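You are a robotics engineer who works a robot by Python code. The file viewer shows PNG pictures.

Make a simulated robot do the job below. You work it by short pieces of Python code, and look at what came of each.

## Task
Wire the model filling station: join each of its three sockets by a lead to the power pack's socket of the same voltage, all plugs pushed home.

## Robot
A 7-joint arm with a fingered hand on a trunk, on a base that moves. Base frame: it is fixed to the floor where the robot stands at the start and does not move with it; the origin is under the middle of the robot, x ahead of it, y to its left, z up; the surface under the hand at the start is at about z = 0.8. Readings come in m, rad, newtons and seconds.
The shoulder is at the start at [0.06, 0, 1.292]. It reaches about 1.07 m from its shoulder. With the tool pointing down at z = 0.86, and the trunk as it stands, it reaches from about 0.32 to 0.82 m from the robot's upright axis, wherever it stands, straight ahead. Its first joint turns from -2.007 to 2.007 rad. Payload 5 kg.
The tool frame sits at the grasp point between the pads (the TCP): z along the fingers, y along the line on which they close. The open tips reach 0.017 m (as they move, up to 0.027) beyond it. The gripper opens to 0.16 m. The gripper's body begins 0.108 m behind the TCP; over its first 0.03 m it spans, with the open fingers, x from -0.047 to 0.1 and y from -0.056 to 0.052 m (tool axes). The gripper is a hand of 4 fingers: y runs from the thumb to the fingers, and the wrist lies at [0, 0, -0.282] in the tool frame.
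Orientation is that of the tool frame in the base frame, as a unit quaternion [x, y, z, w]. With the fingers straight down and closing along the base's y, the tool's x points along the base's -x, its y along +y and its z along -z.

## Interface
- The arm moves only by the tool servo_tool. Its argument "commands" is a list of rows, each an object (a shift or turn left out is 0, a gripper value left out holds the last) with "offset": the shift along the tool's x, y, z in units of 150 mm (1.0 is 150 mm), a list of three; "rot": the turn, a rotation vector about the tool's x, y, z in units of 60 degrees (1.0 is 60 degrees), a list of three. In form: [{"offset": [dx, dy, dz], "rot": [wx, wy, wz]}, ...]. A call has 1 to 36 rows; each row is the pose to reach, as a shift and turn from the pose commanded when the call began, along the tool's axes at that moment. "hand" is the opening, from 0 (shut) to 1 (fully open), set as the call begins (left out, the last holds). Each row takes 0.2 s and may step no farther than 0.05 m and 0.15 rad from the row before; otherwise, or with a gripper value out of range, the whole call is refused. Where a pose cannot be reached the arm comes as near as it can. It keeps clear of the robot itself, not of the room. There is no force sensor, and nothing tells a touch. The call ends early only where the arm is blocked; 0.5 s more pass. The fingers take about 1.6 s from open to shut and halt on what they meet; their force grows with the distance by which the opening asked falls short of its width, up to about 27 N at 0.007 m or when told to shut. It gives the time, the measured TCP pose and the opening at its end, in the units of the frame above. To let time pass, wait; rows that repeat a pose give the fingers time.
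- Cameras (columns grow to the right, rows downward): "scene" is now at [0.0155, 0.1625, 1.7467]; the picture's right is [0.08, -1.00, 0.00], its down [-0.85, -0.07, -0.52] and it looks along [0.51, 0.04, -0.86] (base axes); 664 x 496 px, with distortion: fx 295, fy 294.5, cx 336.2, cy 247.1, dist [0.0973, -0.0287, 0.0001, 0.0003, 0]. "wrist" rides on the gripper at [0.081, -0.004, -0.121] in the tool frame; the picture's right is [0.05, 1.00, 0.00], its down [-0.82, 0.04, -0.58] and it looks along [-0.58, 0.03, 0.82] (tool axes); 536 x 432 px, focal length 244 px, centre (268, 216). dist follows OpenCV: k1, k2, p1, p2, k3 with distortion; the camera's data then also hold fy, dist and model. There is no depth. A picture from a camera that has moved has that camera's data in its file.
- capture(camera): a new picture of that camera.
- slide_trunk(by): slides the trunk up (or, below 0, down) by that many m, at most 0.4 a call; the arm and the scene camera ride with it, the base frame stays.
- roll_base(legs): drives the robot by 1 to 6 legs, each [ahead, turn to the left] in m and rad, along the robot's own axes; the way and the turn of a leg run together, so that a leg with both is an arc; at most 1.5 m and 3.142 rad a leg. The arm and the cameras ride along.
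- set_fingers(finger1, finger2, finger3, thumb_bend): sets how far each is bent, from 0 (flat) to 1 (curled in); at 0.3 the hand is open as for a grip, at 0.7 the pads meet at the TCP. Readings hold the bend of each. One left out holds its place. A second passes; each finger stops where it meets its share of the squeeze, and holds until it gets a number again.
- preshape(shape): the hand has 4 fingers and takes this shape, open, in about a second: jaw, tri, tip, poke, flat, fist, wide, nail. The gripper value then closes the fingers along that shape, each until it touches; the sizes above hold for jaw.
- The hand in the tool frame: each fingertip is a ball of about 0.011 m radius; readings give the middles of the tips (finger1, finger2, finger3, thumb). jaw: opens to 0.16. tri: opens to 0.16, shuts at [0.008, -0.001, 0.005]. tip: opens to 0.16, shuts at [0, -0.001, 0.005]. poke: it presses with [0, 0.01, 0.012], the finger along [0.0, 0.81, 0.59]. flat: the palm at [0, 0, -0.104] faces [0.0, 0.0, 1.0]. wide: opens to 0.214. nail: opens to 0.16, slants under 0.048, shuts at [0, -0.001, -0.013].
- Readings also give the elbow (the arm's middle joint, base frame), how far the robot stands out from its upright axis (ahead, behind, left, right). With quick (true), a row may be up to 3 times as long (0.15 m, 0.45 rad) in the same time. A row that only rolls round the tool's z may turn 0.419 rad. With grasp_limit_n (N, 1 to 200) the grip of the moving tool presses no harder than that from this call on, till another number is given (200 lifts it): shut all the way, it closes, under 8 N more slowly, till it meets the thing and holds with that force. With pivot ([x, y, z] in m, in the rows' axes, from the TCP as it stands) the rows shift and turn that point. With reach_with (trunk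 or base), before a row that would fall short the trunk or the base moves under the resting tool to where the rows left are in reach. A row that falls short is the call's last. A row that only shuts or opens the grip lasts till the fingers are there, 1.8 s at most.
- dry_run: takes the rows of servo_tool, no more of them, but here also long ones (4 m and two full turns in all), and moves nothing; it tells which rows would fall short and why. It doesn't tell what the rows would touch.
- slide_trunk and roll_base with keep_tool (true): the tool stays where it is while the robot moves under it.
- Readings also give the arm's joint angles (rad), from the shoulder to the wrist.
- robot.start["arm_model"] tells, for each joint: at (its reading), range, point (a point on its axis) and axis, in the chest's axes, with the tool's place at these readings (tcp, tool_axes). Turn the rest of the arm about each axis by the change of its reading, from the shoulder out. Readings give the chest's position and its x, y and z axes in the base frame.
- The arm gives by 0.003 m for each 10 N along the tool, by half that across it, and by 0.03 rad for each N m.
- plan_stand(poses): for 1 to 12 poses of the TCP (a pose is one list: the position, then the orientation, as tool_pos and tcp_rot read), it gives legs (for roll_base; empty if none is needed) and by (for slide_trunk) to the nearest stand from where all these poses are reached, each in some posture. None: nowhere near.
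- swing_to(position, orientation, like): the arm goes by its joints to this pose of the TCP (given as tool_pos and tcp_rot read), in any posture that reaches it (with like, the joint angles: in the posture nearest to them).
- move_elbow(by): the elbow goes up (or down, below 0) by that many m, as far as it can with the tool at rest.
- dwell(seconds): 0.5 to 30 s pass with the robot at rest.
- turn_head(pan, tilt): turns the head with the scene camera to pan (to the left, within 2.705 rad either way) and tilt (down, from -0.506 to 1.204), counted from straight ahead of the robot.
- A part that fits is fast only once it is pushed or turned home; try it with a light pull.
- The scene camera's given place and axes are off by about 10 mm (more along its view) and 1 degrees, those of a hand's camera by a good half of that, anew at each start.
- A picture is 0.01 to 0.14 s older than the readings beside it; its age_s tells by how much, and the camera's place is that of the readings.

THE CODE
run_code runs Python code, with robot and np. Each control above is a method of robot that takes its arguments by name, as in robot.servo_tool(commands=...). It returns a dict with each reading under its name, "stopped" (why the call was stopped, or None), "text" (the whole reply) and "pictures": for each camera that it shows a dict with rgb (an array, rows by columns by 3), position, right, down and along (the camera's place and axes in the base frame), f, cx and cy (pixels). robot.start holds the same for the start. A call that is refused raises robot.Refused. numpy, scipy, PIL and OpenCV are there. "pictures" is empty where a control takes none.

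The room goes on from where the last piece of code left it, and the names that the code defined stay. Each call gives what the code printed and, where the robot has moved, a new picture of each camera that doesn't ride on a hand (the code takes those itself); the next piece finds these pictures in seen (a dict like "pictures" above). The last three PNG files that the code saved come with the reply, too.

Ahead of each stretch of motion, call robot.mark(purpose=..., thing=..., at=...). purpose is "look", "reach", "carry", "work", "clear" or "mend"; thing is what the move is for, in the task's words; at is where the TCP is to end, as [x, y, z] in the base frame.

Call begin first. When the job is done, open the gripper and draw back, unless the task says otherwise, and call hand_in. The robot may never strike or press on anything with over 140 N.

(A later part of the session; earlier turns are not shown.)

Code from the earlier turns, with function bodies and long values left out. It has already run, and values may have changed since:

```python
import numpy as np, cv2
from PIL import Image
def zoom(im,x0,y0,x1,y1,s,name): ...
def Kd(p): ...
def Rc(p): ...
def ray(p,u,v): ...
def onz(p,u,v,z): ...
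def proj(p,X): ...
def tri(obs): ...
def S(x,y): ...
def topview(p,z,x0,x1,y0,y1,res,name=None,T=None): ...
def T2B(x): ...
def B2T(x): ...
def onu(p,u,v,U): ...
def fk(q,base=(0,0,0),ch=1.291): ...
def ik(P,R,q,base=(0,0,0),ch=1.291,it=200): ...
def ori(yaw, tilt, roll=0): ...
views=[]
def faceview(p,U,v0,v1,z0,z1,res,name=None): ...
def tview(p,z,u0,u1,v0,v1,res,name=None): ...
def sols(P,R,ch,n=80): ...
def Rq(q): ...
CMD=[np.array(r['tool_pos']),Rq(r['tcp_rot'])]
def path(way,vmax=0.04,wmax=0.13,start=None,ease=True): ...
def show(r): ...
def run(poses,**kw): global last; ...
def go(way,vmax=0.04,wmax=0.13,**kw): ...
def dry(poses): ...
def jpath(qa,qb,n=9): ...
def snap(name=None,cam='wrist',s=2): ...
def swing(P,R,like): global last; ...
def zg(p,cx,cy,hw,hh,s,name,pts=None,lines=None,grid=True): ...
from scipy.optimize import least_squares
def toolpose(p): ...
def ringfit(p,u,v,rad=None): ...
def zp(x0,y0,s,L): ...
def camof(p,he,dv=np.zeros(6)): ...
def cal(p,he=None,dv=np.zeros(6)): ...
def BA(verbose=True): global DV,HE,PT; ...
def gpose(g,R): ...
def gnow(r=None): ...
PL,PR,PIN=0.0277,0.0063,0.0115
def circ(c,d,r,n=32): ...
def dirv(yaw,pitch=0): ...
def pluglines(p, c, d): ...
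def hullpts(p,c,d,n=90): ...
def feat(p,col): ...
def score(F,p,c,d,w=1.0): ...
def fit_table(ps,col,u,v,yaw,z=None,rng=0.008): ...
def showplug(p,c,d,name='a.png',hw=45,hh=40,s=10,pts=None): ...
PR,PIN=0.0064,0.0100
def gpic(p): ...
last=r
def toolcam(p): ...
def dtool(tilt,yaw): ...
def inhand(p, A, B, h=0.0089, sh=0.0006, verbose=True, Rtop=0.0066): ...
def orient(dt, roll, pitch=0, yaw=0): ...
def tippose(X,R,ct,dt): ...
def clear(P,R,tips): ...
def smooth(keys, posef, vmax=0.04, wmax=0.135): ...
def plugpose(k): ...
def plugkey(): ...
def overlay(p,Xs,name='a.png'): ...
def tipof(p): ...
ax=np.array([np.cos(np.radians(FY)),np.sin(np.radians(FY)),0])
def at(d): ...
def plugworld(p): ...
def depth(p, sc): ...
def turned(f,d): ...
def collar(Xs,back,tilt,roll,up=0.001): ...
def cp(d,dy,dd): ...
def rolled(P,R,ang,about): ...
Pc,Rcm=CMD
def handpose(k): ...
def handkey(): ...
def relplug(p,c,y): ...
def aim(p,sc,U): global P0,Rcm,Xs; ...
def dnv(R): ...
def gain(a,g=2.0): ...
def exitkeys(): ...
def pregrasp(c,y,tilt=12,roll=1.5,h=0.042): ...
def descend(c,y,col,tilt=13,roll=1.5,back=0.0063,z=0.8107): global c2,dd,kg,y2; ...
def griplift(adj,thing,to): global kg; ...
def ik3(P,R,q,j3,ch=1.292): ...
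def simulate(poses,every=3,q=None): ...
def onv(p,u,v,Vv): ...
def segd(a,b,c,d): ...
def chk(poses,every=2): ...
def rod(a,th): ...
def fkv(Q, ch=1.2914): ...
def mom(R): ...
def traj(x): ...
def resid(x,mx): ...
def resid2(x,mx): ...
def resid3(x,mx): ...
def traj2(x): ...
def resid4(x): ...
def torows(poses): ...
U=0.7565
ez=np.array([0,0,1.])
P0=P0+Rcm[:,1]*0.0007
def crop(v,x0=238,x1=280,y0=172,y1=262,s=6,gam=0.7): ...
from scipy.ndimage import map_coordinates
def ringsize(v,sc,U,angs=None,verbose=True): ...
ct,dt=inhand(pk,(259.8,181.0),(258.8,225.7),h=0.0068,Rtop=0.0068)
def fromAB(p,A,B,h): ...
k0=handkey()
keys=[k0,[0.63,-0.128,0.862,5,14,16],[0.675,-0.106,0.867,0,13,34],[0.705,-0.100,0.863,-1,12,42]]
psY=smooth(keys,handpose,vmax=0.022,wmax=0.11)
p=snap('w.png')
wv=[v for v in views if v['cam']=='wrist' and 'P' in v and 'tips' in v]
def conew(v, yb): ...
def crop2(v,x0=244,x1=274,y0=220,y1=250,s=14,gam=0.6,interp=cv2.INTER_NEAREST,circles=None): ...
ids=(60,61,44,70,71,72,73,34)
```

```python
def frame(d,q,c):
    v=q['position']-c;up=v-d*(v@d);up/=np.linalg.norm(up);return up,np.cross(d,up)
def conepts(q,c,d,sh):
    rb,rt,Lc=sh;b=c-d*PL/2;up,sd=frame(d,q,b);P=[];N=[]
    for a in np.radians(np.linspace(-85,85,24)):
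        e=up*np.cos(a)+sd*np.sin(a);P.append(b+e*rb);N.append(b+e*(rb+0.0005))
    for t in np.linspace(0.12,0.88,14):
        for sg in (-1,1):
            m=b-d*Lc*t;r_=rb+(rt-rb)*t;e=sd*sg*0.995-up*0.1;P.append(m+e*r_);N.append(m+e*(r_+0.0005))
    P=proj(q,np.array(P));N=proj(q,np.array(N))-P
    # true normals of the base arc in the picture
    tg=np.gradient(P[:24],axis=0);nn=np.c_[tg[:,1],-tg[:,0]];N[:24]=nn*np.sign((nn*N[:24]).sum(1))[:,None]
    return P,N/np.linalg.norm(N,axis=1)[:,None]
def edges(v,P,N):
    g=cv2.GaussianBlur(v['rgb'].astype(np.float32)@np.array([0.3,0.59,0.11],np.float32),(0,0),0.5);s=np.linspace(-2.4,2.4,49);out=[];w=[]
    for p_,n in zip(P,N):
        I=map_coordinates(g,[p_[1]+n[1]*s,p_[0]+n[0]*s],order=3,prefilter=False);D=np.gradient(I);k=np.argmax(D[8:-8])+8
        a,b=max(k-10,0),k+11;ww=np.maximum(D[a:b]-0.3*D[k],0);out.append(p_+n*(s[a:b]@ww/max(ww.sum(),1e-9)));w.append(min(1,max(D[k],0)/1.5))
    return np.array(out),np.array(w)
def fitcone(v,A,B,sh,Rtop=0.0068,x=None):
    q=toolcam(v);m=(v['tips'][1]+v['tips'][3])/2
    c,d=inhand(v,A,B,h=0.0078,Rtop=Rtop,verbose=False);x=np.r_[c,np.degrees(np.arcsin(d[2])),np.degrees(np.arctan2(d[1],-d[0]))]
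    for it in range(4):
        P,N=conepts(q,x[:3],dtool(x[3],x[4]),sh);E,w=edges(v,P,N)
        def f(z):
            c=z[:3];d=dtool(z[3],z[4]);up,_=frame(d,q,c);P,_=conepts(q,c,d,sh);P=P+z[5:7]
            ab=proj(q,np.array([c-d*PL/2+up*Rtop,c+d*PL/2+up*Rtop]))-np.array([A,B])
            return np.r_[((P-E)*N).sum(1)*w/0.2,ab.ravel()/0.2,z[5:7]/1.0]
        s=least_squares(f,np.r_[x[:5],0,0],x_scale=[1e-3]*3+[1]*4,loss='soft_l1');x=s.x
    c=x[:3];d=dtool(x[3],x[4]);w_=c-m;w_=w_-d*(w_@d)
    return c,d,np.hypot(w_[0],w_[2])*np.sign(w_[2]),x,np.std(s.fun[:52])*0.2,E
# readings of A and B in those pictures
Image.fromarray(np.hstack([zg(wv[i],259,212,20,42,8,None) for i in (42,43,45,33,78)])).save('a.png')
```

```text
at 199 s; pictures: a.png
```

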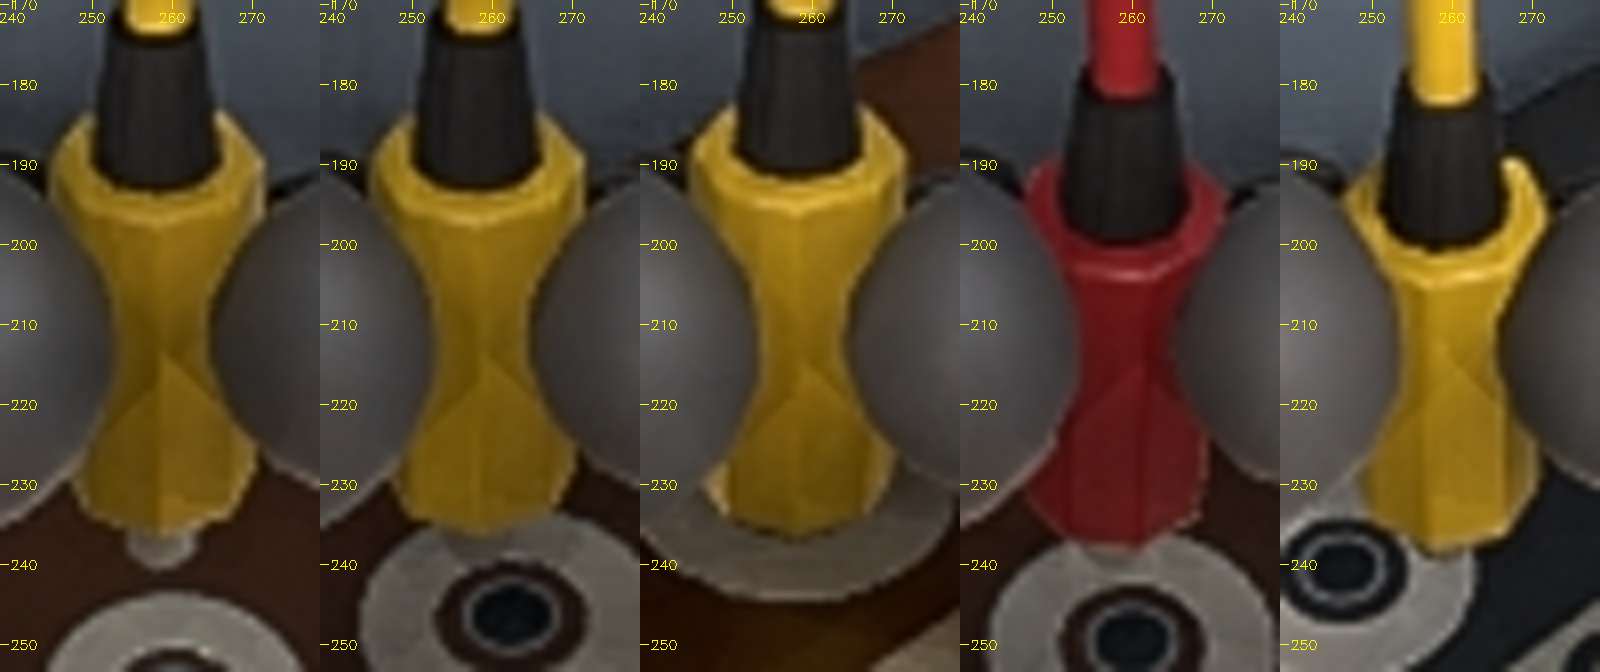

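```python
AB={42:((258,197.8),(258.3,236.6),0.0069),43:((258,197.8),(258.3,236.6),0.0069),45:((258.3,196.5),(258.3,236.6),0.0069),33:((259.3,204.6),(258,238.4),0.0065),
    59:((259.4,194.5),(257.6,235.7),0.0065),60:((259.4,194.5),(257.6,235.7),0.0065),69:((258.5,201.6),(256.9,237.7),0.0068),70:((259.0,201.4),(257.7,237.4),0.0068),71:((258.7,200.8),(259,237.2),0.0068),
    72:((259.8,181.0),(258.8,225.7),0.0069),73:((259.5,181.0),(258.5,225.7),0.0069),78:((259.3,205.3),(259.7,238.3),0.0067)}
for sh in ((0.0040,0.0030,0.0095),):
    for i,(A,B,Rt_) in AB.items():
        c_,d_,h_,x,rms,E=fitcone(wv[i],A,B,sh,Rt_)
        c0,d0=inhand(wv[i],A,B,h=0.0086,Rtop=Rt_,verbose=False);up=np.array([-d0[2],0,d0[0]]);df=(c_+d_*(PL/2+PIN))-(c0+d0*(PL/2+PIN))
        print(i,'h %.1f'%(h_*1000),'tilt %.1f'%x[3],'shift',x[5:7].round(2),'rms %.2f'%rms,'tip vs old model: up %.1f along %.1f'%(df@up*1000,df@d0*1000))
zg(wv[78],259,195,20,22,20,'a.png',pts=E);
```

```text
42 h 6.9 tilt 7.3 shift [ 0.04 -0.23] rms 0.17 tip vs old model: up 1.3 along -1.6
43 h 6.8 tilt 7.3 shift [ 0.08 -0.31] rms 0.16 tip vs old model: up 1.3 along -1.7
45 h 7.1 tilt 5.2 shift [ 0.03 -0.85] rms 0.17 tip vs old model: up 1.1 along -1.3
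33 h 3.8 tilt 13.6 shift [-0.53 -0.21] rms 0.20 tip vs old model: up 3.5 along -5.3
59 h 6.7 tilt 3.7 shift [-0.54 -0.39] rms 0.16 tip vs old model: up 1.3 along -1.5
60 h 6.8 tilt 3.6 shift [-0.4  -0.41] rms 0.15 tip vs old model: up 1.3 along -1.5
69 h 4.0 tilt 11.3 shift [-0.56 -0.03] rms 0.17 tip vs old model: up 3.4 along -4.7
70 h 3.7 tilt 11.5 shift [-0.51 -0.35] rms 0.17 tip vs old model: up 3.6 along -5.0
71 h 4.3 tilt 11.1 shift [-0.11 -0.56] rms 0.14 tip vs old model: up 3.2 along -4.4
72 h 6.4 tilt 3.7 shift [-0.34 -0.61] rms 0.15 tip vs old model: up 1.6 along -1.8
73 h 6.9 tilt 3.3 shift [-0.56 -0.52] rms 0.13 tip vs old model: up 1.3 along -1.4
78 h 4.2 tilt 14.6 shift [-0.39 -0.09] rms 0.17 tip vs old model: up 3.3 along -5.1
at 199 s; pictures: a.png
```

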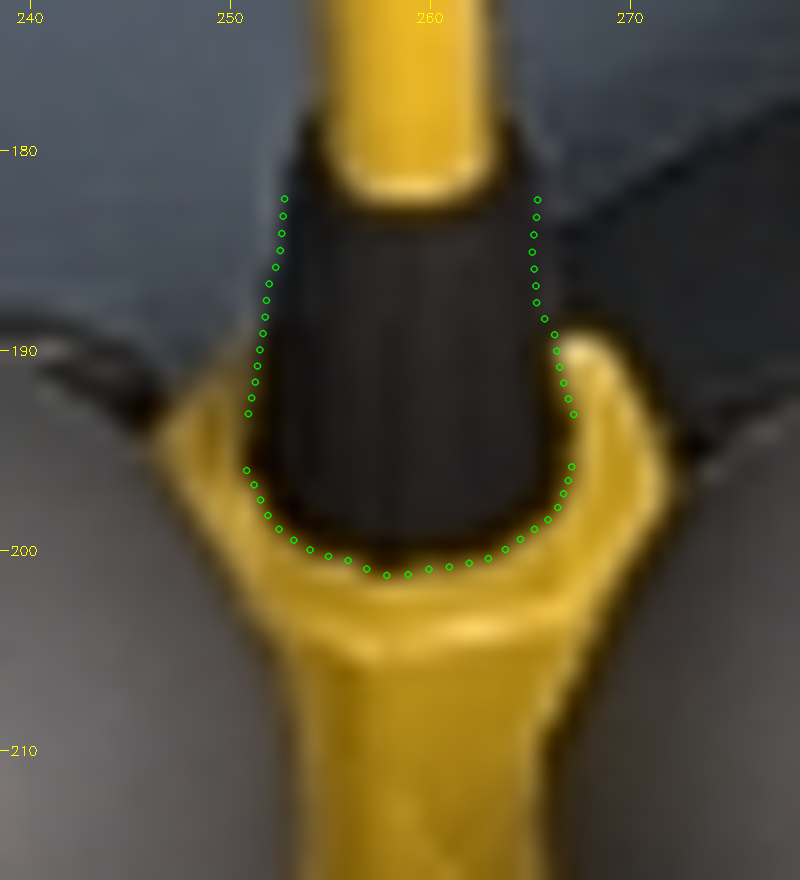

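```python
AB[62]=((260.2,193.7),(259.7,234.4),0.0065);AB[63]=((260,193.9),(259.7,234.4),0.0065);AB[46]=AB[45]
for rb in (0.0040,0.00403,0.00406):
    sh=(rb,0.75*rb,0.0095);print(rb)
    for i,sc,U_ in ((45,(258.3,230),0.763),(46,(258.3,230),0.763),(62,(259.7,227),0.7593),(63,(259.7,227),0.7593),(71,(259.2,235.3),0.7565),(72,(258.8,227),0.7565)):
        A,B,Rt_=AB[i];c_,d_,h_,x,rms,E=fitcone(wv[i],A,B,sh,Rt_);q=cal(wv[i])
        C,R_,D=ringsize(wv[i],sc,U_,verbose=False);o=B2T(q['position'])
        k=12.03/R_ if i<70 else (0.0598/0.05951 if i==71 else 0.0598/0.06003)
        if i in (45,46):k=12.03/12.11
        if i in (62,63):k=1.0
        C=o+(C-o)*k;Ct=q['TR'].T@(T2B(C)-q['TP']);f_=c_+d_*PL/2;w_=Ct-f_;up=np.array([-d_[2],0,d_[0]])
        print('  ',i,'h %.1f'%(h_*1000),'R %.2f'%R_,'socket from front: along %.1f up %.1f side %.1f'%(w_@d_*1000,w_@up*1000,w_@np.cross(up,d_)*1000))
```

```text
0.004
   45 h 7.1 R 12.00 socket from front: along -0.6 up 1.6 side -0.3
   46 h 6.9 R 12.12 socket from front: along 1.3 up -0.6 side -0.1
   62 h 7.1 R 11.82 socket from front: along 0.7 up 0.3 side -0.6
   63 h 7.3 R 11.79 socket from front: along 1.4 up -0.5 side -0.6
   71 h 4.3 R 12.04 socket from front: along 11.5 up -4.0 side 0.1
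   72 h 6.4 R 12.14 socket from front: along 9.5 up -2.6 side 0.0
0.00403
   45 h 7.6 R 12.00 socket from front: along -1.0 up 2.0 side -0.3
   46 h 7.4 R 12.12 socket from front: along 0.9 up -0.2 side -0.0
   62 h 7.6 R 11.82 socket from front: along 0.2 up 0.7 side -0.6
   63 h 7.8 R 11.79 socket from front: along 1.0 up -0.0 side -0.6
   71 h 4.8 R 12.04 socket from front: along 11.0 up -3.7 side 0.1
   72 h 6.8 R 12.14 socket from front: along 9.1 up -2.3 side 0.0
0.00406
   45 h 8.1 R 12.00 socket from front: along -1.4 up 2.4 side -0.2
   46 h 7.8 R 12.12 socket from front: along 0.5 up 0.2 side -0.0
   62 h 8.1 R 11.82 socket from front: along -0.2 up 1.1 side -0.6
   63 h 8.3 R 11.79 socket from front: along 0.6 up 0.4 side -0.6
   71 h 5.2 R 12.04 socket from front: along 10.5 up -3.4 side 0.1
   72 h 7.3 R 12.14 socket from front: along 8.7 up -1.9 side 0.0
at 199 s; pictures: none, as the robot has not moved
```

```python
SH=(0.00404,0.00303,0.0095)
def seat(v,A,B,Rtop=0.0067):
    global ct,dt
    ct,dt,h_,x,rms,E=fitcone(v,A,B,SH,Rtop);m=(v['tips'][1]+v['tips'][3])/2
    print('h %.1f tilt %.1f yaw %.1f'%(h_*1000,x[3],x[4]),'shift',x[5:7].round(2),'rms %.2f'%rms,'tip',(ct+dt*(PL/2+PIN)).round(4),'front ahead of balls %.1f'%((ct+dt*PL/2-m)@dt*1000))
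p=wv[78];seat(p,(259.3,205.3),(259.7,238.3))
Xs=ringsize(p,(246.3,240.8),U)[0];print(Xs,tipof(p))
R3=orient(dt,43,0);clear(*tippose(Xs+ax*0.01,R3,ct,dt),last['fingertips'])
pp=[tippose(Xs-ax*a+ez*b,R3,ct,dt) for a,b in ((0.015,0.014),(0.009,0.013),(0.0048,0.012),(0.0035,0.010),(0.0035,0.0065),(0.0035,0.003),(0.0035,0.0))]
print(np.round([B2T(a+b@np.array(last['fingertips'][2])) for a,b in pp],4))
```

```text
h 4.8 tilt 14.2 yaw 1.7 shift [-0.38 -0.21] rms 0.16 tip [-0.0276 -0.0001 -0.0004] front ahead of balls 20.0
36 centre [ 0.7565 -0.0937  0.8405] px [246.35 240.88] R 11.992 rms 0.33 cam-face 0.1440
[ 0.7565 -0.0937  0.8405] [ 0.7348 -0.0959  0.8573]
  f3 [ 0.774  -0.0228  0.9012]
  f1 [ 0.7161 -0.0101  0.892 ]
  palm [ 0.756  -0.2088  0.8823]
  thk [ 0.7343 -0.1321  0.8146]
  thk2 [ 0.7256 -0.1743  0.8149]
  cam [ 0.616  -0.1512  0.8813]
[[ 0.749  -0.0226  0.9152]
 [ 0.755  -0.0226  0.9142]
 [ 0.7592 -0.0227  0.9132]
 [ 0.7605 -0.0227  0.9112]
 [ 0.7605 -0.0227  0.9077]
 [ 0.7605 -0.0227  0.9042]
 [ 0.7605 -0.0227  0.9012]]
at 199 s; pictures: none, as the robot has not moved
```

```python
R3=orient(dt,41,0);clear(*tippose(Xs+ax*0.01,R3,ct,dt),last['fingertips'])
pp=[tippose(Xs-ax*a+ez*b,R3,ct,dt) for a,b in ((0.015,0.0175),(0.009,0.0175),(0.0052,0.016),(0.004,0.0125),(0.004,0.008),(0.004,0.0035),(0.004,0.0))]
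r=run(pp)
p=snap('w.png');overlay(p,Xs);plugworld(p);print(B2T(cal(p)['TP']+cal(p)['TR']@p['tips'][2]))
```

```text
f3 [ 0.774  -0.0208  0.8987]
  f1 [ 0.7161 -0.0084  0.889 ]
  palm [ 0.756  -0.2072  0.8863]
  thk [ 0.7343 -0.133   0.8159]
  thk2 [ 0.7256 -0.1752  0.8177]
  cam [ 0.616  -0.1498  0.8833]
stopped None | T [ 0.7269 -0.0889  0.8389] | err mm [ 1.  -0.9  3.2] rot [ 0.016 -0.007  0.002] | w 0.0043 
 q [0.531, 1.44, -0.312, 1.011, -1.574, -1.531, 0.848] ch 1.2923 tips [[0.0299, 0.0947, 0.0047], [0.0, 0.0127, -0.0106], [-0.0299, 0.1024, 0.0], [0.0005, -0.0171, -0.0141]] [0.27, 0.74, 0.2, 0.59]
tip [ 0.7529 -0.0961  0.8433] socket [ 0.7565 -0.0937  0.8405] diff mm [ 3.6  2.5 -2.8]
plug yaw,pitch -0.6 0.4
[ 0.7588 -0.0202  0.912 ]
at 201 s; pictures: scene, w.png, a.png
```

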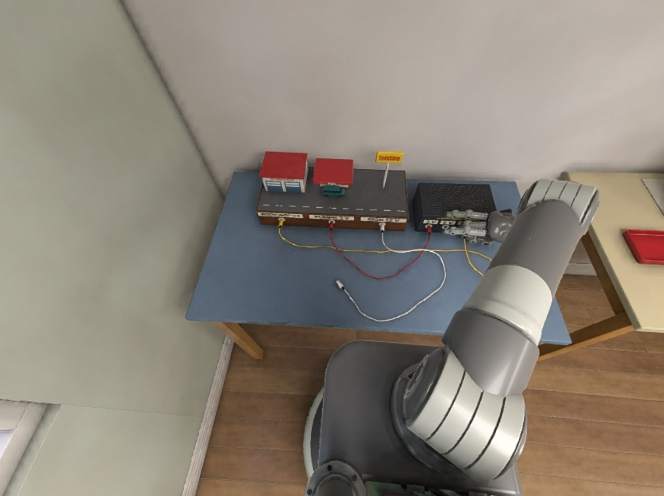

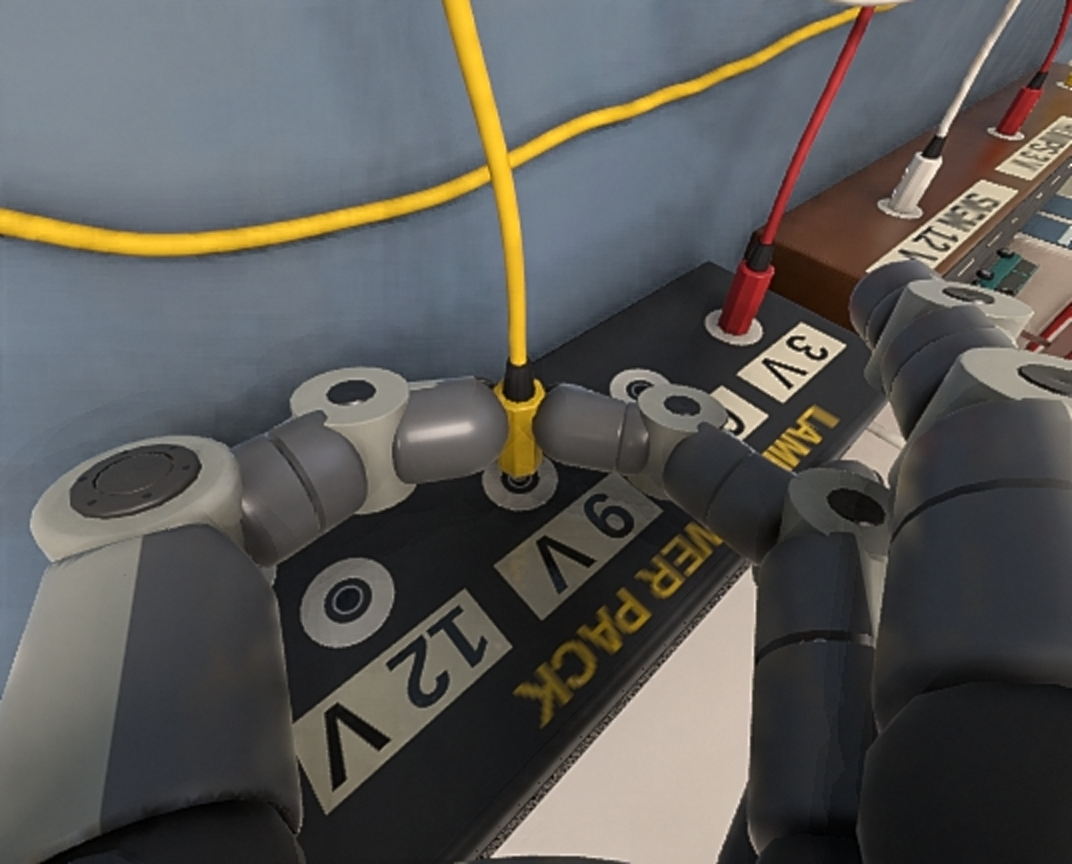

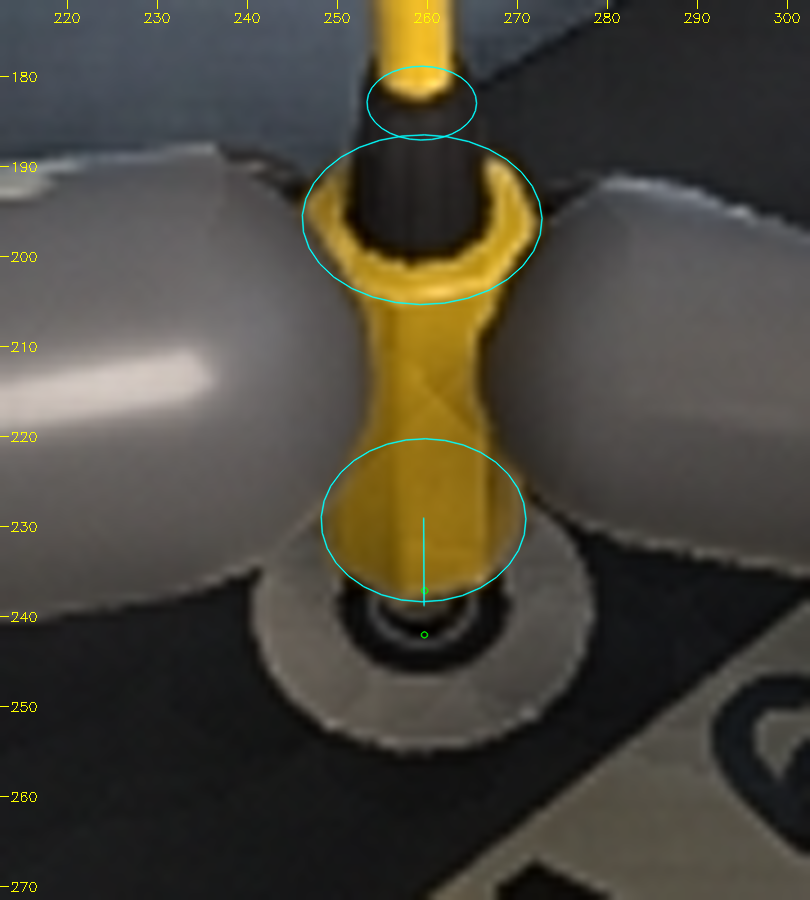

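```python
def sock2(v,sa,sb,Ua,Ub,spacing=0.0598):
    # the socket at sa, its distance scaled by the known spacing to the socket at sb
    a=ringsize(v,sa,Ua);b=ringsize(v,sb,Ub);k=spacing/np.linalg.norm(a[0]-b[0]);o=B2T(cal(v)['position']);print('scale %.4f'%k)
    return o+(a[0]-o)*k
def aim2(v,X):
    global Xs,P0,Rcm
    Xs=X;df=Xs-tipof(v);R_=cal(v)['TR'];up=-dnv(R_)
    print('socket',Xs.round(4),'along %.1f up %.1f side %.1f'%(df@ax*1000,T2B(df)@up*1000,T2B(df)@R_[:,1]*1000))
    Pc,Rcm=CMD;P0=Pc+T2B(df)
seat(p,(259.3,205.2),(259.9,238.0))
aim2(p,sock2(p,(259.4,239.2),(174,300),0.7565,0.7559))
robot.mark(purpose='work',thing="yellow plug into the power pack's 9 V socket",at=at(0.010)[0].tolist())
r=run([at(d) for d in (-0.003,-0.0015,-0.0005)])
p=snap('w.png');overlay(p,Xs);plugworld(p)
```

```text
h 4.8 tilt 14.5 yaw 1.7 shift [-0.47 -0.35] rms 0.16 tip [-0.0274 -0.0001 -0.0002] front ahead of balls 19.9
35 centre [ 0.7565 -0.0945  0.8413] px [259.54 238.55] R 12.063 rms 0.09 cam-face 0.1294
60 centre [ 0.7559 -0.1544  0.8414] px [173.66 299.5 ] R 12.013 rms 0.06 cam-face 0.1288
scale 0.9986
socket [ 0.7563 -0.0946  0.8414] along 3.5 up -2.3 side 0.0
stopped None | T [ 0.7275 -0.0877  0.8361] | err mm [-1.4 -1.1  2.2] rot [ 0.02  -0.01   0.001] | w 0.0042 
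 q [0.532, 1.449, -0.309, 0.998, -1.574, -1.532, 0.85] ch 1.2922 tips [[0.0299, 0.0947, 0.0047], [0.0, 0.0127, -0.0106], [-0.0299, 0.106, -0.0011], [0.0005, -0.0171, -0.0141]] [0.27, 0.74, 0.18, 0.59]
tip [ 0.7548 -0.0951  0.8412] socket [ 0.7563 -0.0946  0.8414] diff mm [1.5 0.5 0.2]
plug yaw,pitch -0.4 0.3
at 202 s; pictures: scene, w.png, a.png
```

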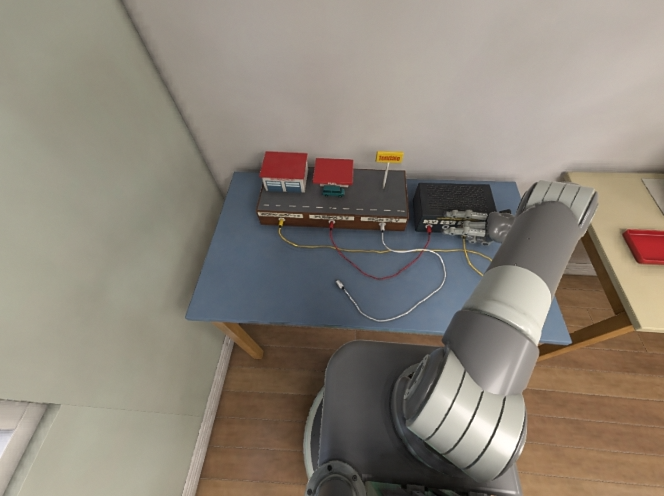

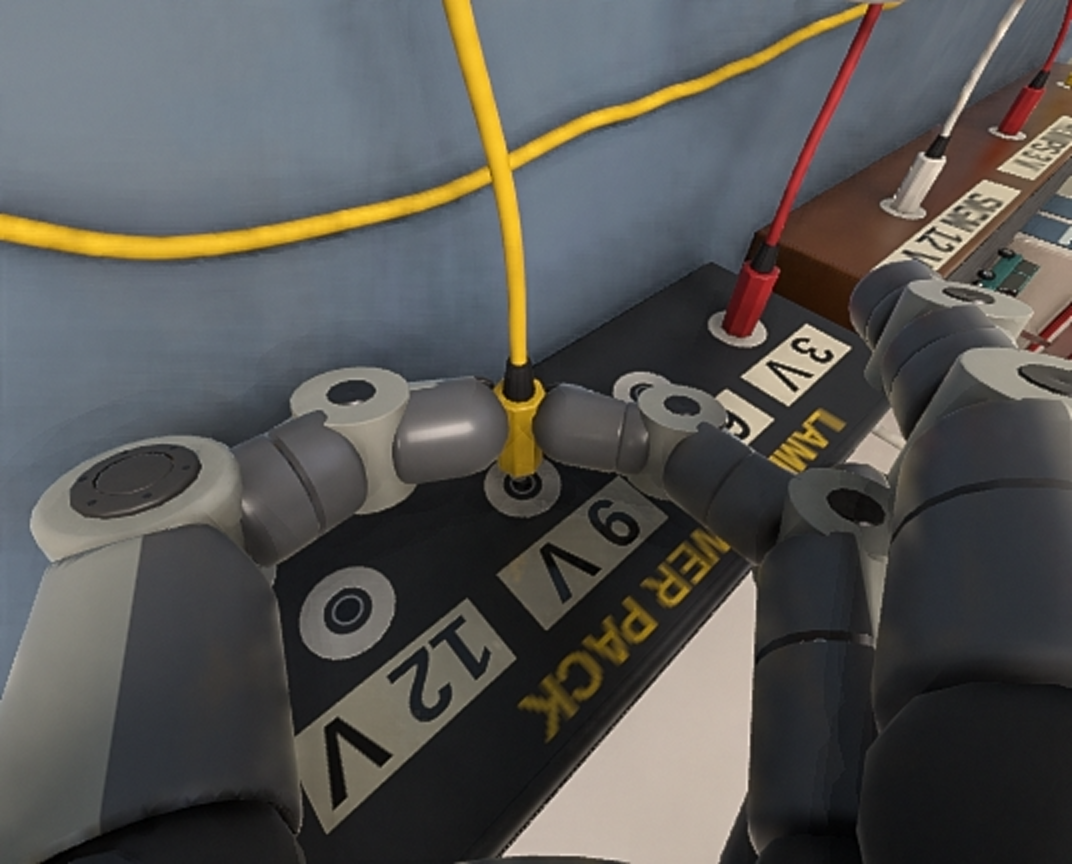

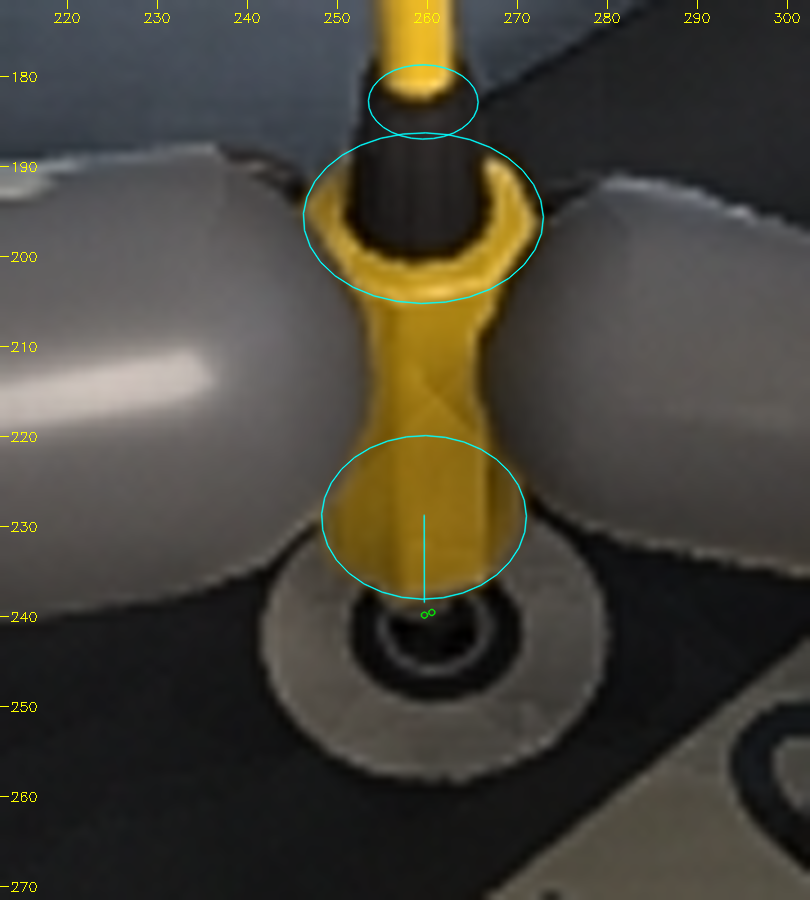

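```python
aim2(p,sock2(p,(261,241.8),(173.5,306),0.7565,0.7559))
```

```text
39 centre [ 0.7565 -0.0952  0.8426] px [260.87 241.36] R 12.004 rms 0.08 cam-face 0.1276
60 centre [ 0.7559 -0.1547  0.8428] px [173.57 304.68] R 11.906 rms 0.05 cam-face 0.1270
scale 1.0044
socket [ 0.7571 -0.0949  0.8423] along 2.3 up 0.6 side 0.9
at 202 s; pictures: none, as the robot has not moved
```

```python
P0=P0-Rcm[:,1]*0.0003+dnv(Rcm)*0.0002
r=run([at(d) for d in (-0.001,0.001,0.0035,0.006,0.008)])
p=snap('w.png');overlay(p,Xs);plugworld(p)
X_=sock2(p,(260,236),(173,298),0.7565,0.7559);df=X_-tipof(p);R_=cal(p)['TR'];print('along %.1f up %.1f side %.1f'%(df@ax*1000,-T2B(df)@dnv(R_)*1000,T2B(df)@R_[:,1]*1000))
```

```text
stopped None | T [ 0.7333 -0.0867  0.836 ] | err mm [-5.9 -0.2  1.4] rot [ 0.011 -0.006  0.008] | w 0.0041 
 q [0.527, 1.461, -0.311, 0.967, -1.58, -1.536, 0.869] ch 1.2928 tips [[0.0299, 0.0947, 0.0047], [0.0, 0.0127, -0.0106], [-0.0301, 0.1064, -0.0015], [-0.0007, -0.0156, -0.0131]] [0.27, 0.74, 0.18, 0.59]
tip [ 0.7591 -0.0937  0.8407] socket [ 0.7571 -0.0949  0.8423] diff mm [-2.1 -1.2  1.5]
plug yaw,pitch -0.0 0.3
26 centre [ 0.7565 -0.0943  0.8418] px [259.93 237.55] R 12.086 rms 0.12 cam-face 0.1228
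30 centre [ 0.7559 -0.1543  0.842 ] px [168.39 301.33] R 12.027 rms 0.06 cam-face 0.1222
scale 0.9967
along -3.0 up 1.5 side 0.2
at 203 s; pictures: scene, w.png, a.png
```

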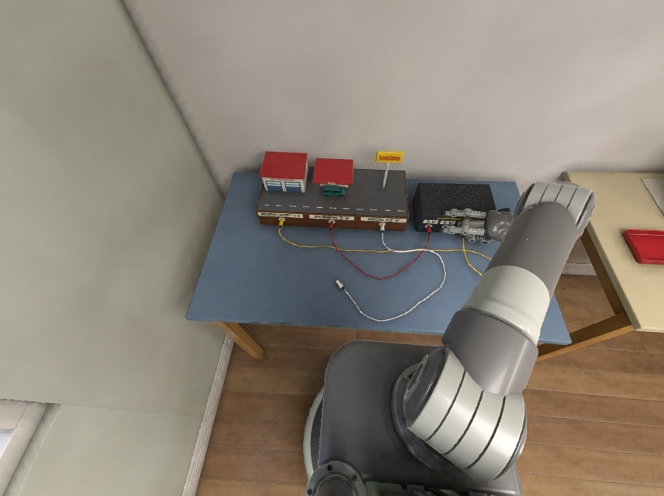

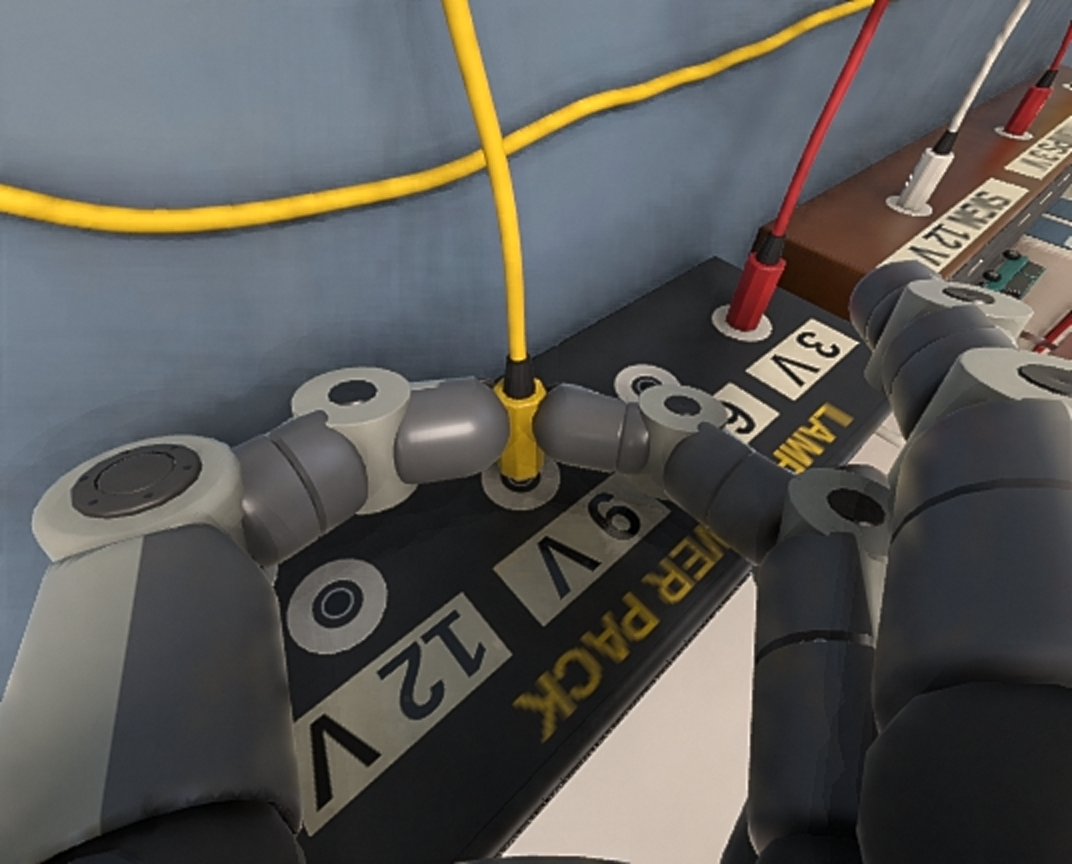

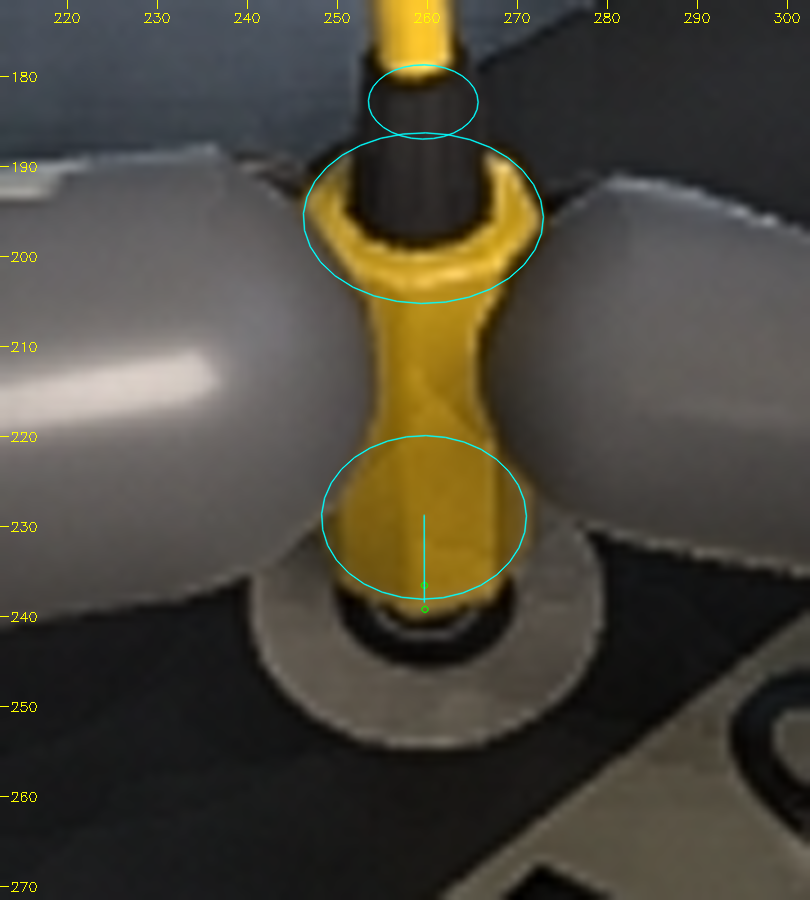

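```python
ct0,dt0=ct.copy(),dt.copy()
seat(p,(259.5,203.9),(260.2,239.9));plugworld(p)
df=X_-tipof(p);print('along %.1f up %.1f side %.1f'%(df@ax*1000,-T2B(df)@dnv(R_)*1000,T2B(df)@R_[:,1]*1000))
q=cal(p);m=(p['tips'][1]+p['tips'][3])/2;pin_=ct+dt*((m-ct)@dt);df=X_-B2T(q['TP']+q['TR']@pin_)
print('pinch point: along %.1f up %.1f side %.1f'%(df@ax*1000,-T2B(df)@dnv(R_)*1000,T2B(df)@R_[:,1]*1000))
zg(p,258,222,40,45,10,'a.png',lines=pluglines(toolcam(p),ct,dt));
```

```text
h 3.9 tilt 10.4 yaw 2.3 shift [-0.25 -0.82] rms 0.13 tip [-0.0276  0.0003 -0.0029] front ahead of balls 18.5
plug yaw,pitch -2.3 3.8
along -2.6 up -1.2 side -0.2
pinch point: along 25.8 up 0.8 side 0.9
at 203 s; pictures: a.png
```

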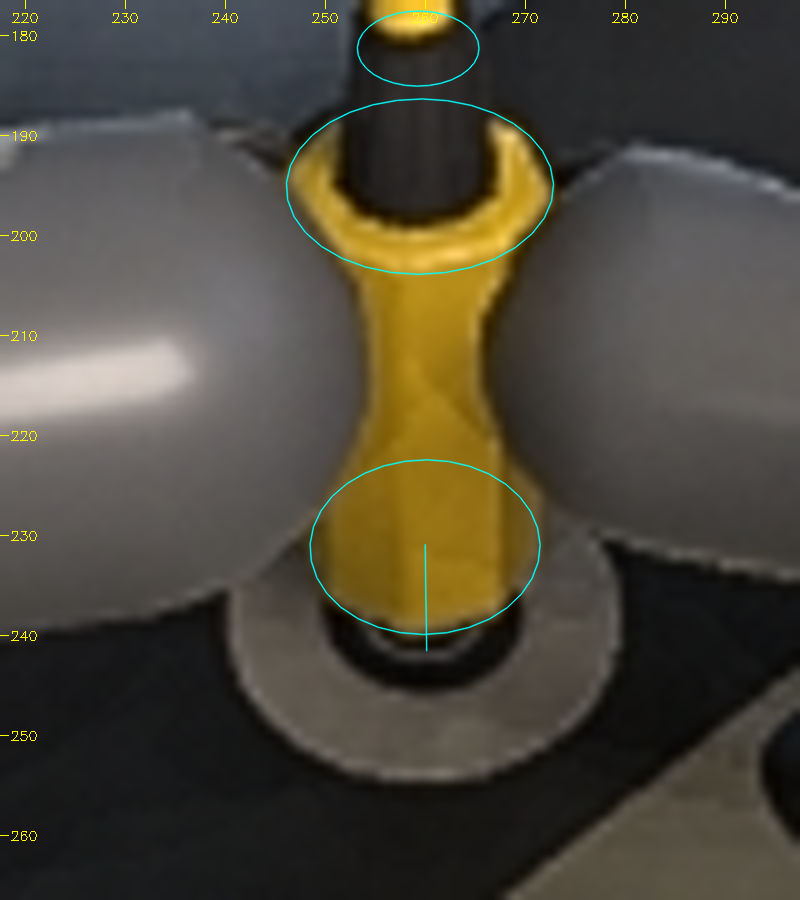

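```python
P1=P0-dnv(Rcm)*0.0019+Rcm[:,1]*0.0006;Pm=(P0+P1)/2;P0=P1
r=run([(Pm+T2B(ax*0.008),Rcm)]+[at(d) for d in (0.009,0.011,0.013)])
p=snap('w.png');overlay(p,Xs)
X_=sock2(p,(259.5,233),(168,296),0.7565,0.7559);df=X_-tipof(p);R_=cal(p)['TR'];print('along %.1f up %.1f side %.1f'%(df@ax*1000,-T2B(df)@dnv(R_)*1000,T2B(df)@R_[:,1]*1000))
```

```text
stopped None | T [ 0.7393 -0.0875  0.8373] | err mm [-5.  -0.1  0.9] rot [ 0.009 -0.004  0.008] | w 0.0041 
 q [0.525, 1.466, -0.312, 0.949, -1.583, -1.539, 0.888] ch 1.2928 tips [[0.0299, 0.0947, 0.0047], [0.0, 0.0127, -0.0106], [-0.0301, 0.1064, -0.0015], [-0.0007, -0.0156, -0.0131]] [0.27, 0.74, 0.18, 0.59]
tip [ 0.7643 -0.0945  0.843 ] socket [ 0.7571 -0.0949  0.8423] diff mm [-7.2 -0.5 -0.7]
30 centre [ 0.7565 -0.0938  0.8414] px [259.2  231.79] R 11.921 rms 0.32 cam-face 0.1168
44 centre [ 0.7559 -0.1532  0.8416] px [165.1  295.42] R 11.913 rms 0.06 cam-face 0.1162
scale 1.0059
along -7.1 up -2.1 side -0.8
at 204 s; pictures: scene, w.png, a.png
```

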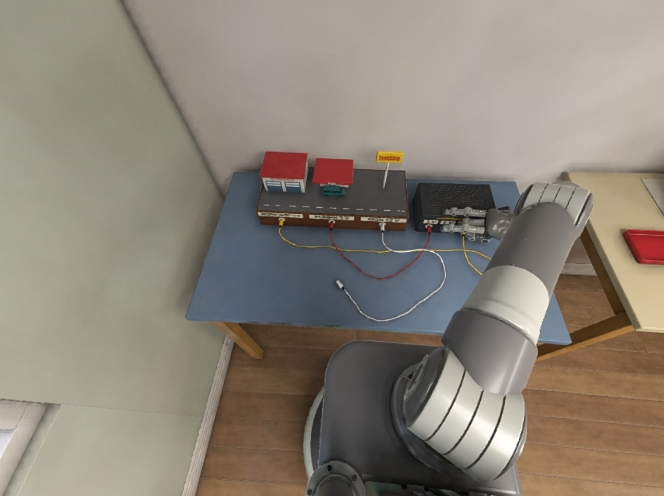

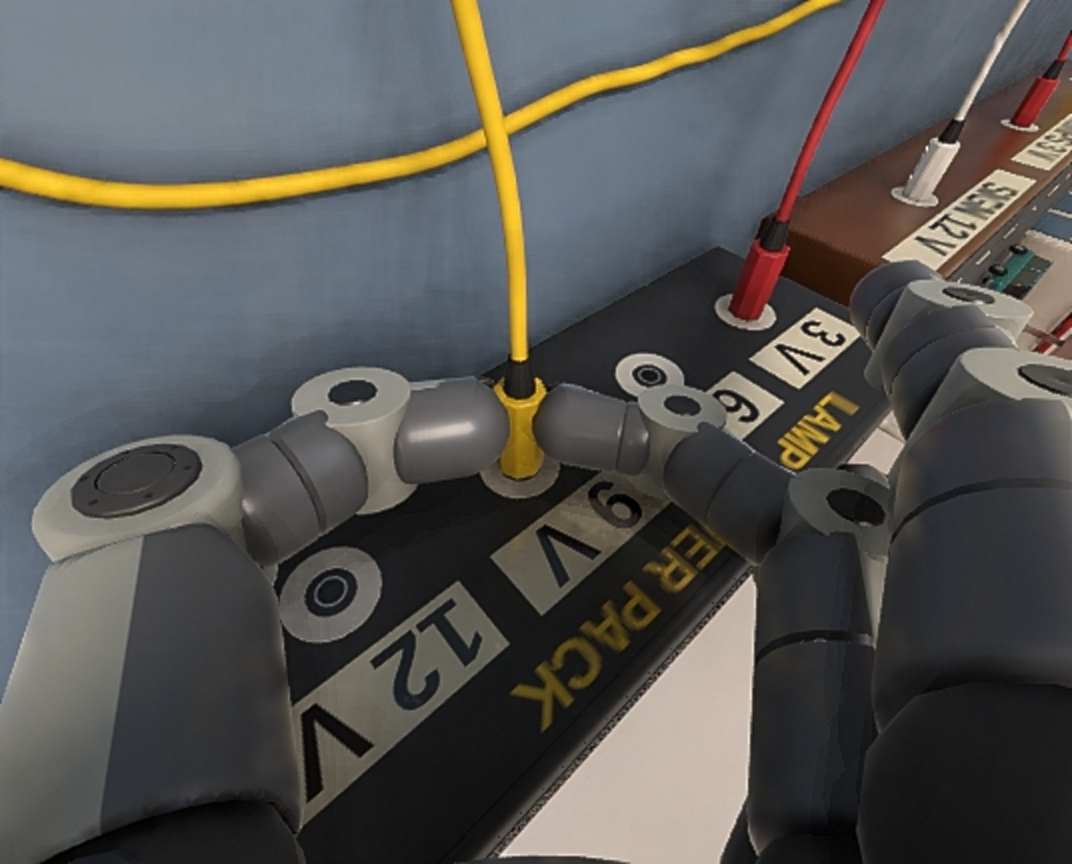

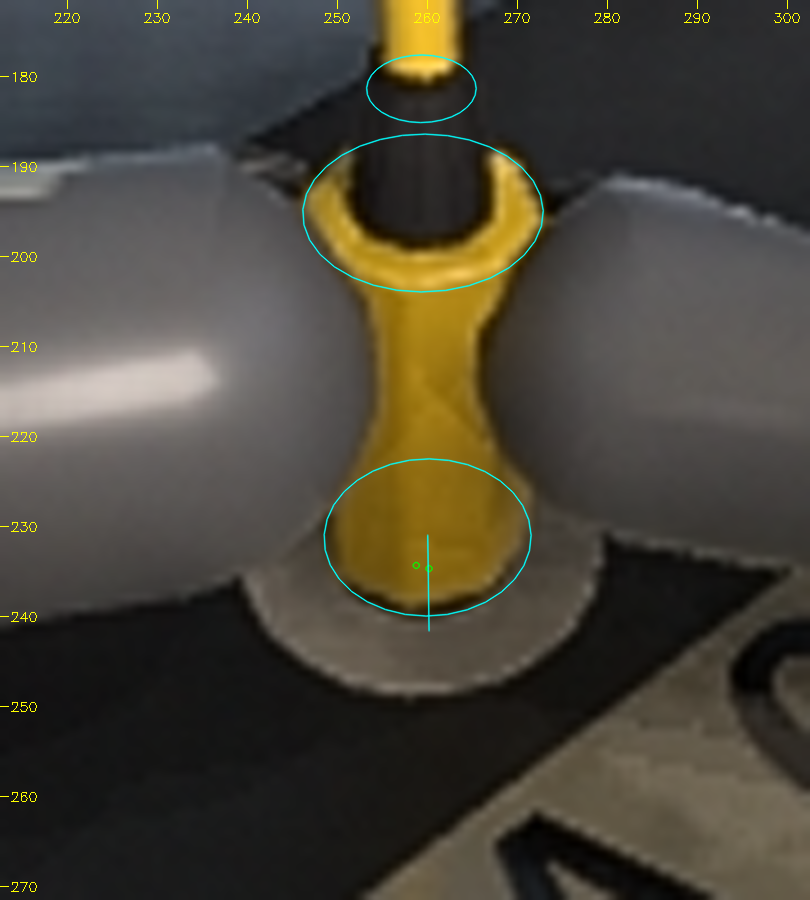

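```python
r=run([at(d) for d in (0.015,0.017,0.019)])
p=snap('w.png');overlay(p,Xs)
X_=sock2(p,(259.3,228),(163,292),0.7565,0.7559);df=X_-tipof(p);R_=cal(p)['TR'];print('along %.1f up %.1f side %.1f'%(df@ax*1000,-T2B(df)@dnv(R_)*1000,T2B(df)@R_[:,1]*1000))
```

```text
stopped None | T [ 0.7393 -0.0876  0.837 ] | err mm [-11.   -0.2   0.6] rot [ 0.01  -0.003  0.011] | w 0.0041 
 q [0.527, 1.475, -0.311, 0.929, -1.587, -1.546, 0.906] ch 1.2921 tips [[0.0299, 0.0947, 0.0047], [0.0, 0.0127, -0.0106], [-0.0301, 0.1064, -0.0015], [-0.0007, -0.0156, -0.0131]] [0.27, 0.74, 0.18, 0.87]
tip [ 0.7649 -0.0955  0.8429] socket [ 0.7571 -0.0949  0.8423] diff mm [-7.8  0.5 -0.7]
11 centre [ 0.7565 -0.0942  0.8413] px [259.88 230.6 ] R 11.958 rms 0.47 cam-face 0.1159
25 centre [ 0.7559 -0.1539  0.8413] px [165.13 293.99] R 11.981 rms 0.20 cam-face 0.1153
scale 1.0021
along -8.2 up -2.2 side -0.4
at 205 s; pictures: scene, w.png, a.png
```

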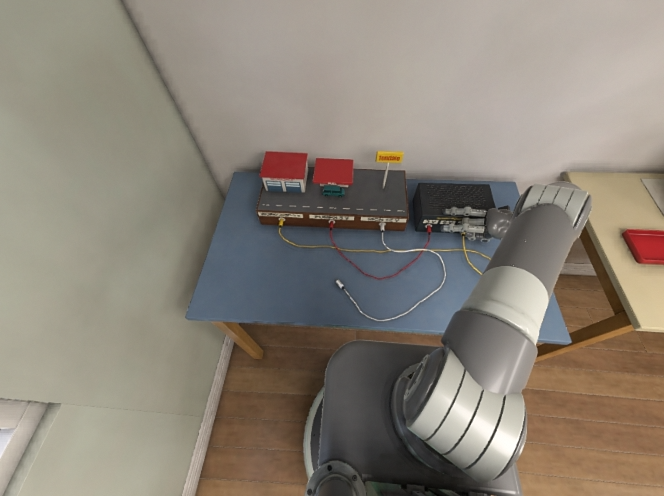

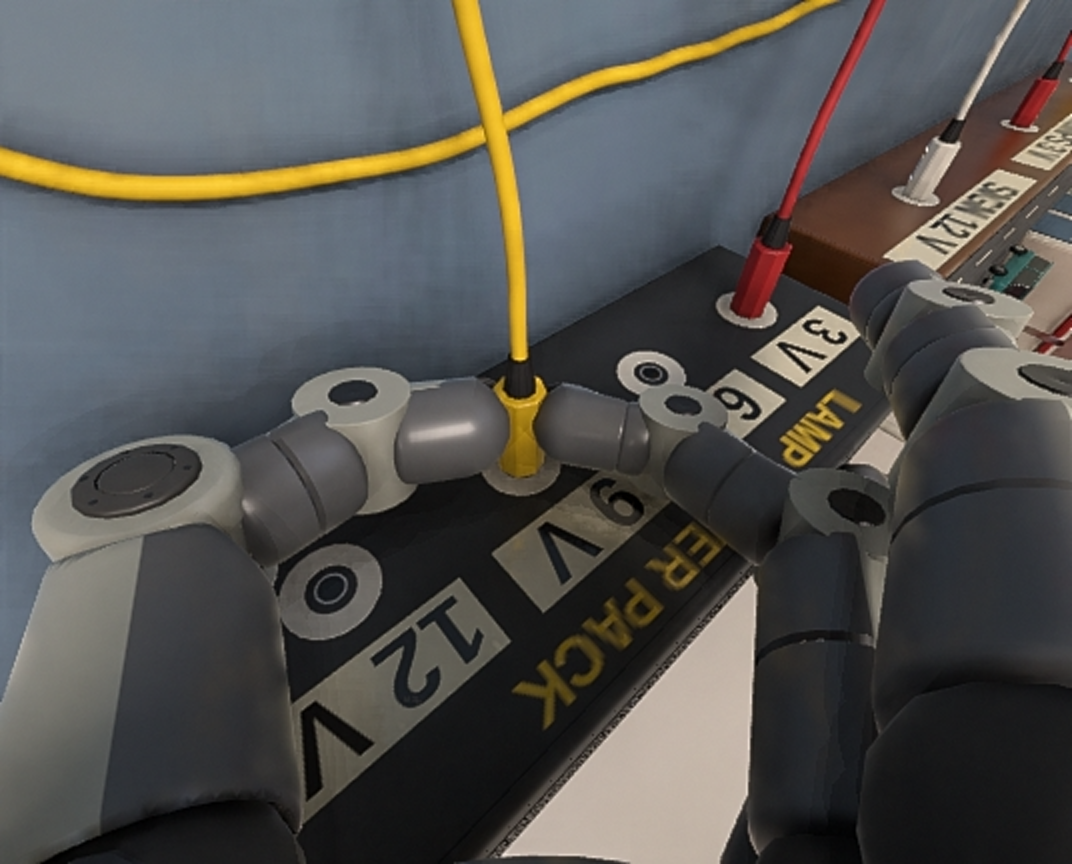

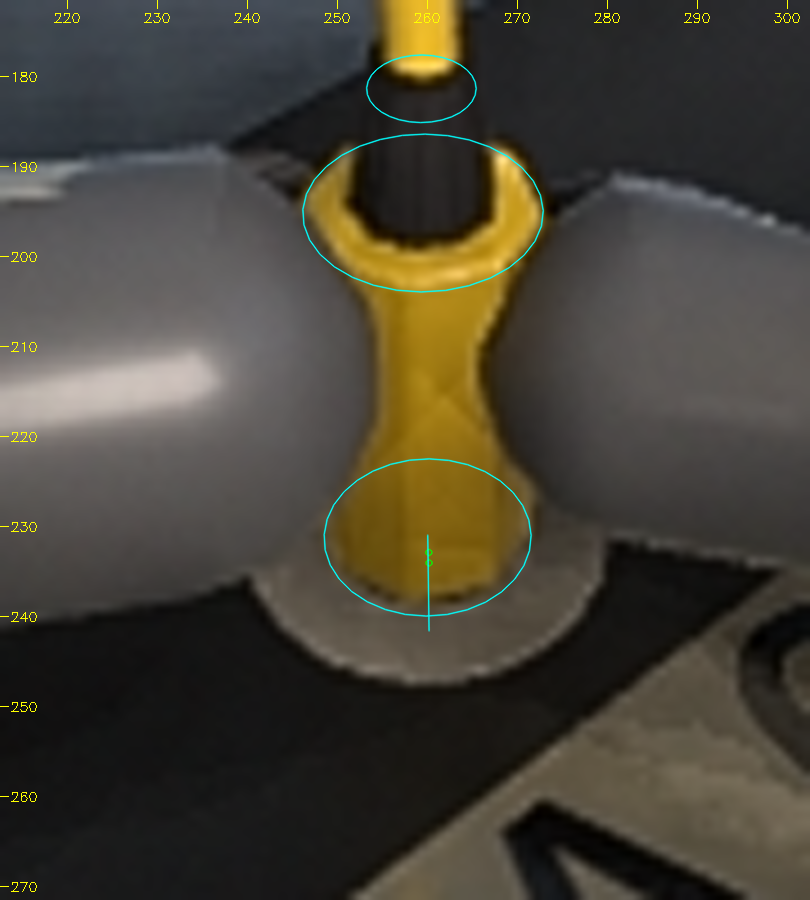

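```python
wv=[v for v in views if v['cam']=='wrist' and 'P' in v and 'tips' in v];n=len(wv)
seat(p,(259.8,203.7),(260.3,237.8));plugworld(p)
X_=sock2(p,(259.9,230.6),(165.1,294),0.7565,0.7559);df=X_-tipof(p);print('along %.1f up %.1f side %.1f'%(df@ax*1000,-T2B(df)@dnv(R_)*1000,T2B(df)@R_[:,1]*1000))
ids=(35,36,37,45,62,n-2,n-1,27)
Image.fromarray(np.vstack([np.hstack([crop2(wv[i],x0=238,x1=282,y0=218,y1=254,s=10,interp=cv2.INTER_CUBIC) for i in ids[k:k+4]]) for k in (0,4)])).save('a.png')
ps=snap(None,'scene');zg(ps,470,222,50,32,12,'b.png');
```

```text
h 3.9 tilt 13.5 yaw 2.4 shift [-0.08 -0.53] rms 0.18 tip [-0.0263  0.0004 -0.0016] front ahead of balls 17.7
plug yaw,pitch -0.0 1.0
28 centre [ 0.7565 -0.0943  0.8413] px [259.88 230.66] R 11.896 rms 0.33 cam-face 0.1159
44 centre [ 0.7559 -0.1539  0.8413] px [165.14 294.  ] R 11.980 rms 0.06 cam-face 0.1153
scale 1.0025
along -7.1 up -0.6 side -0.5
at 205 s; pictures: a.png, b.png
```

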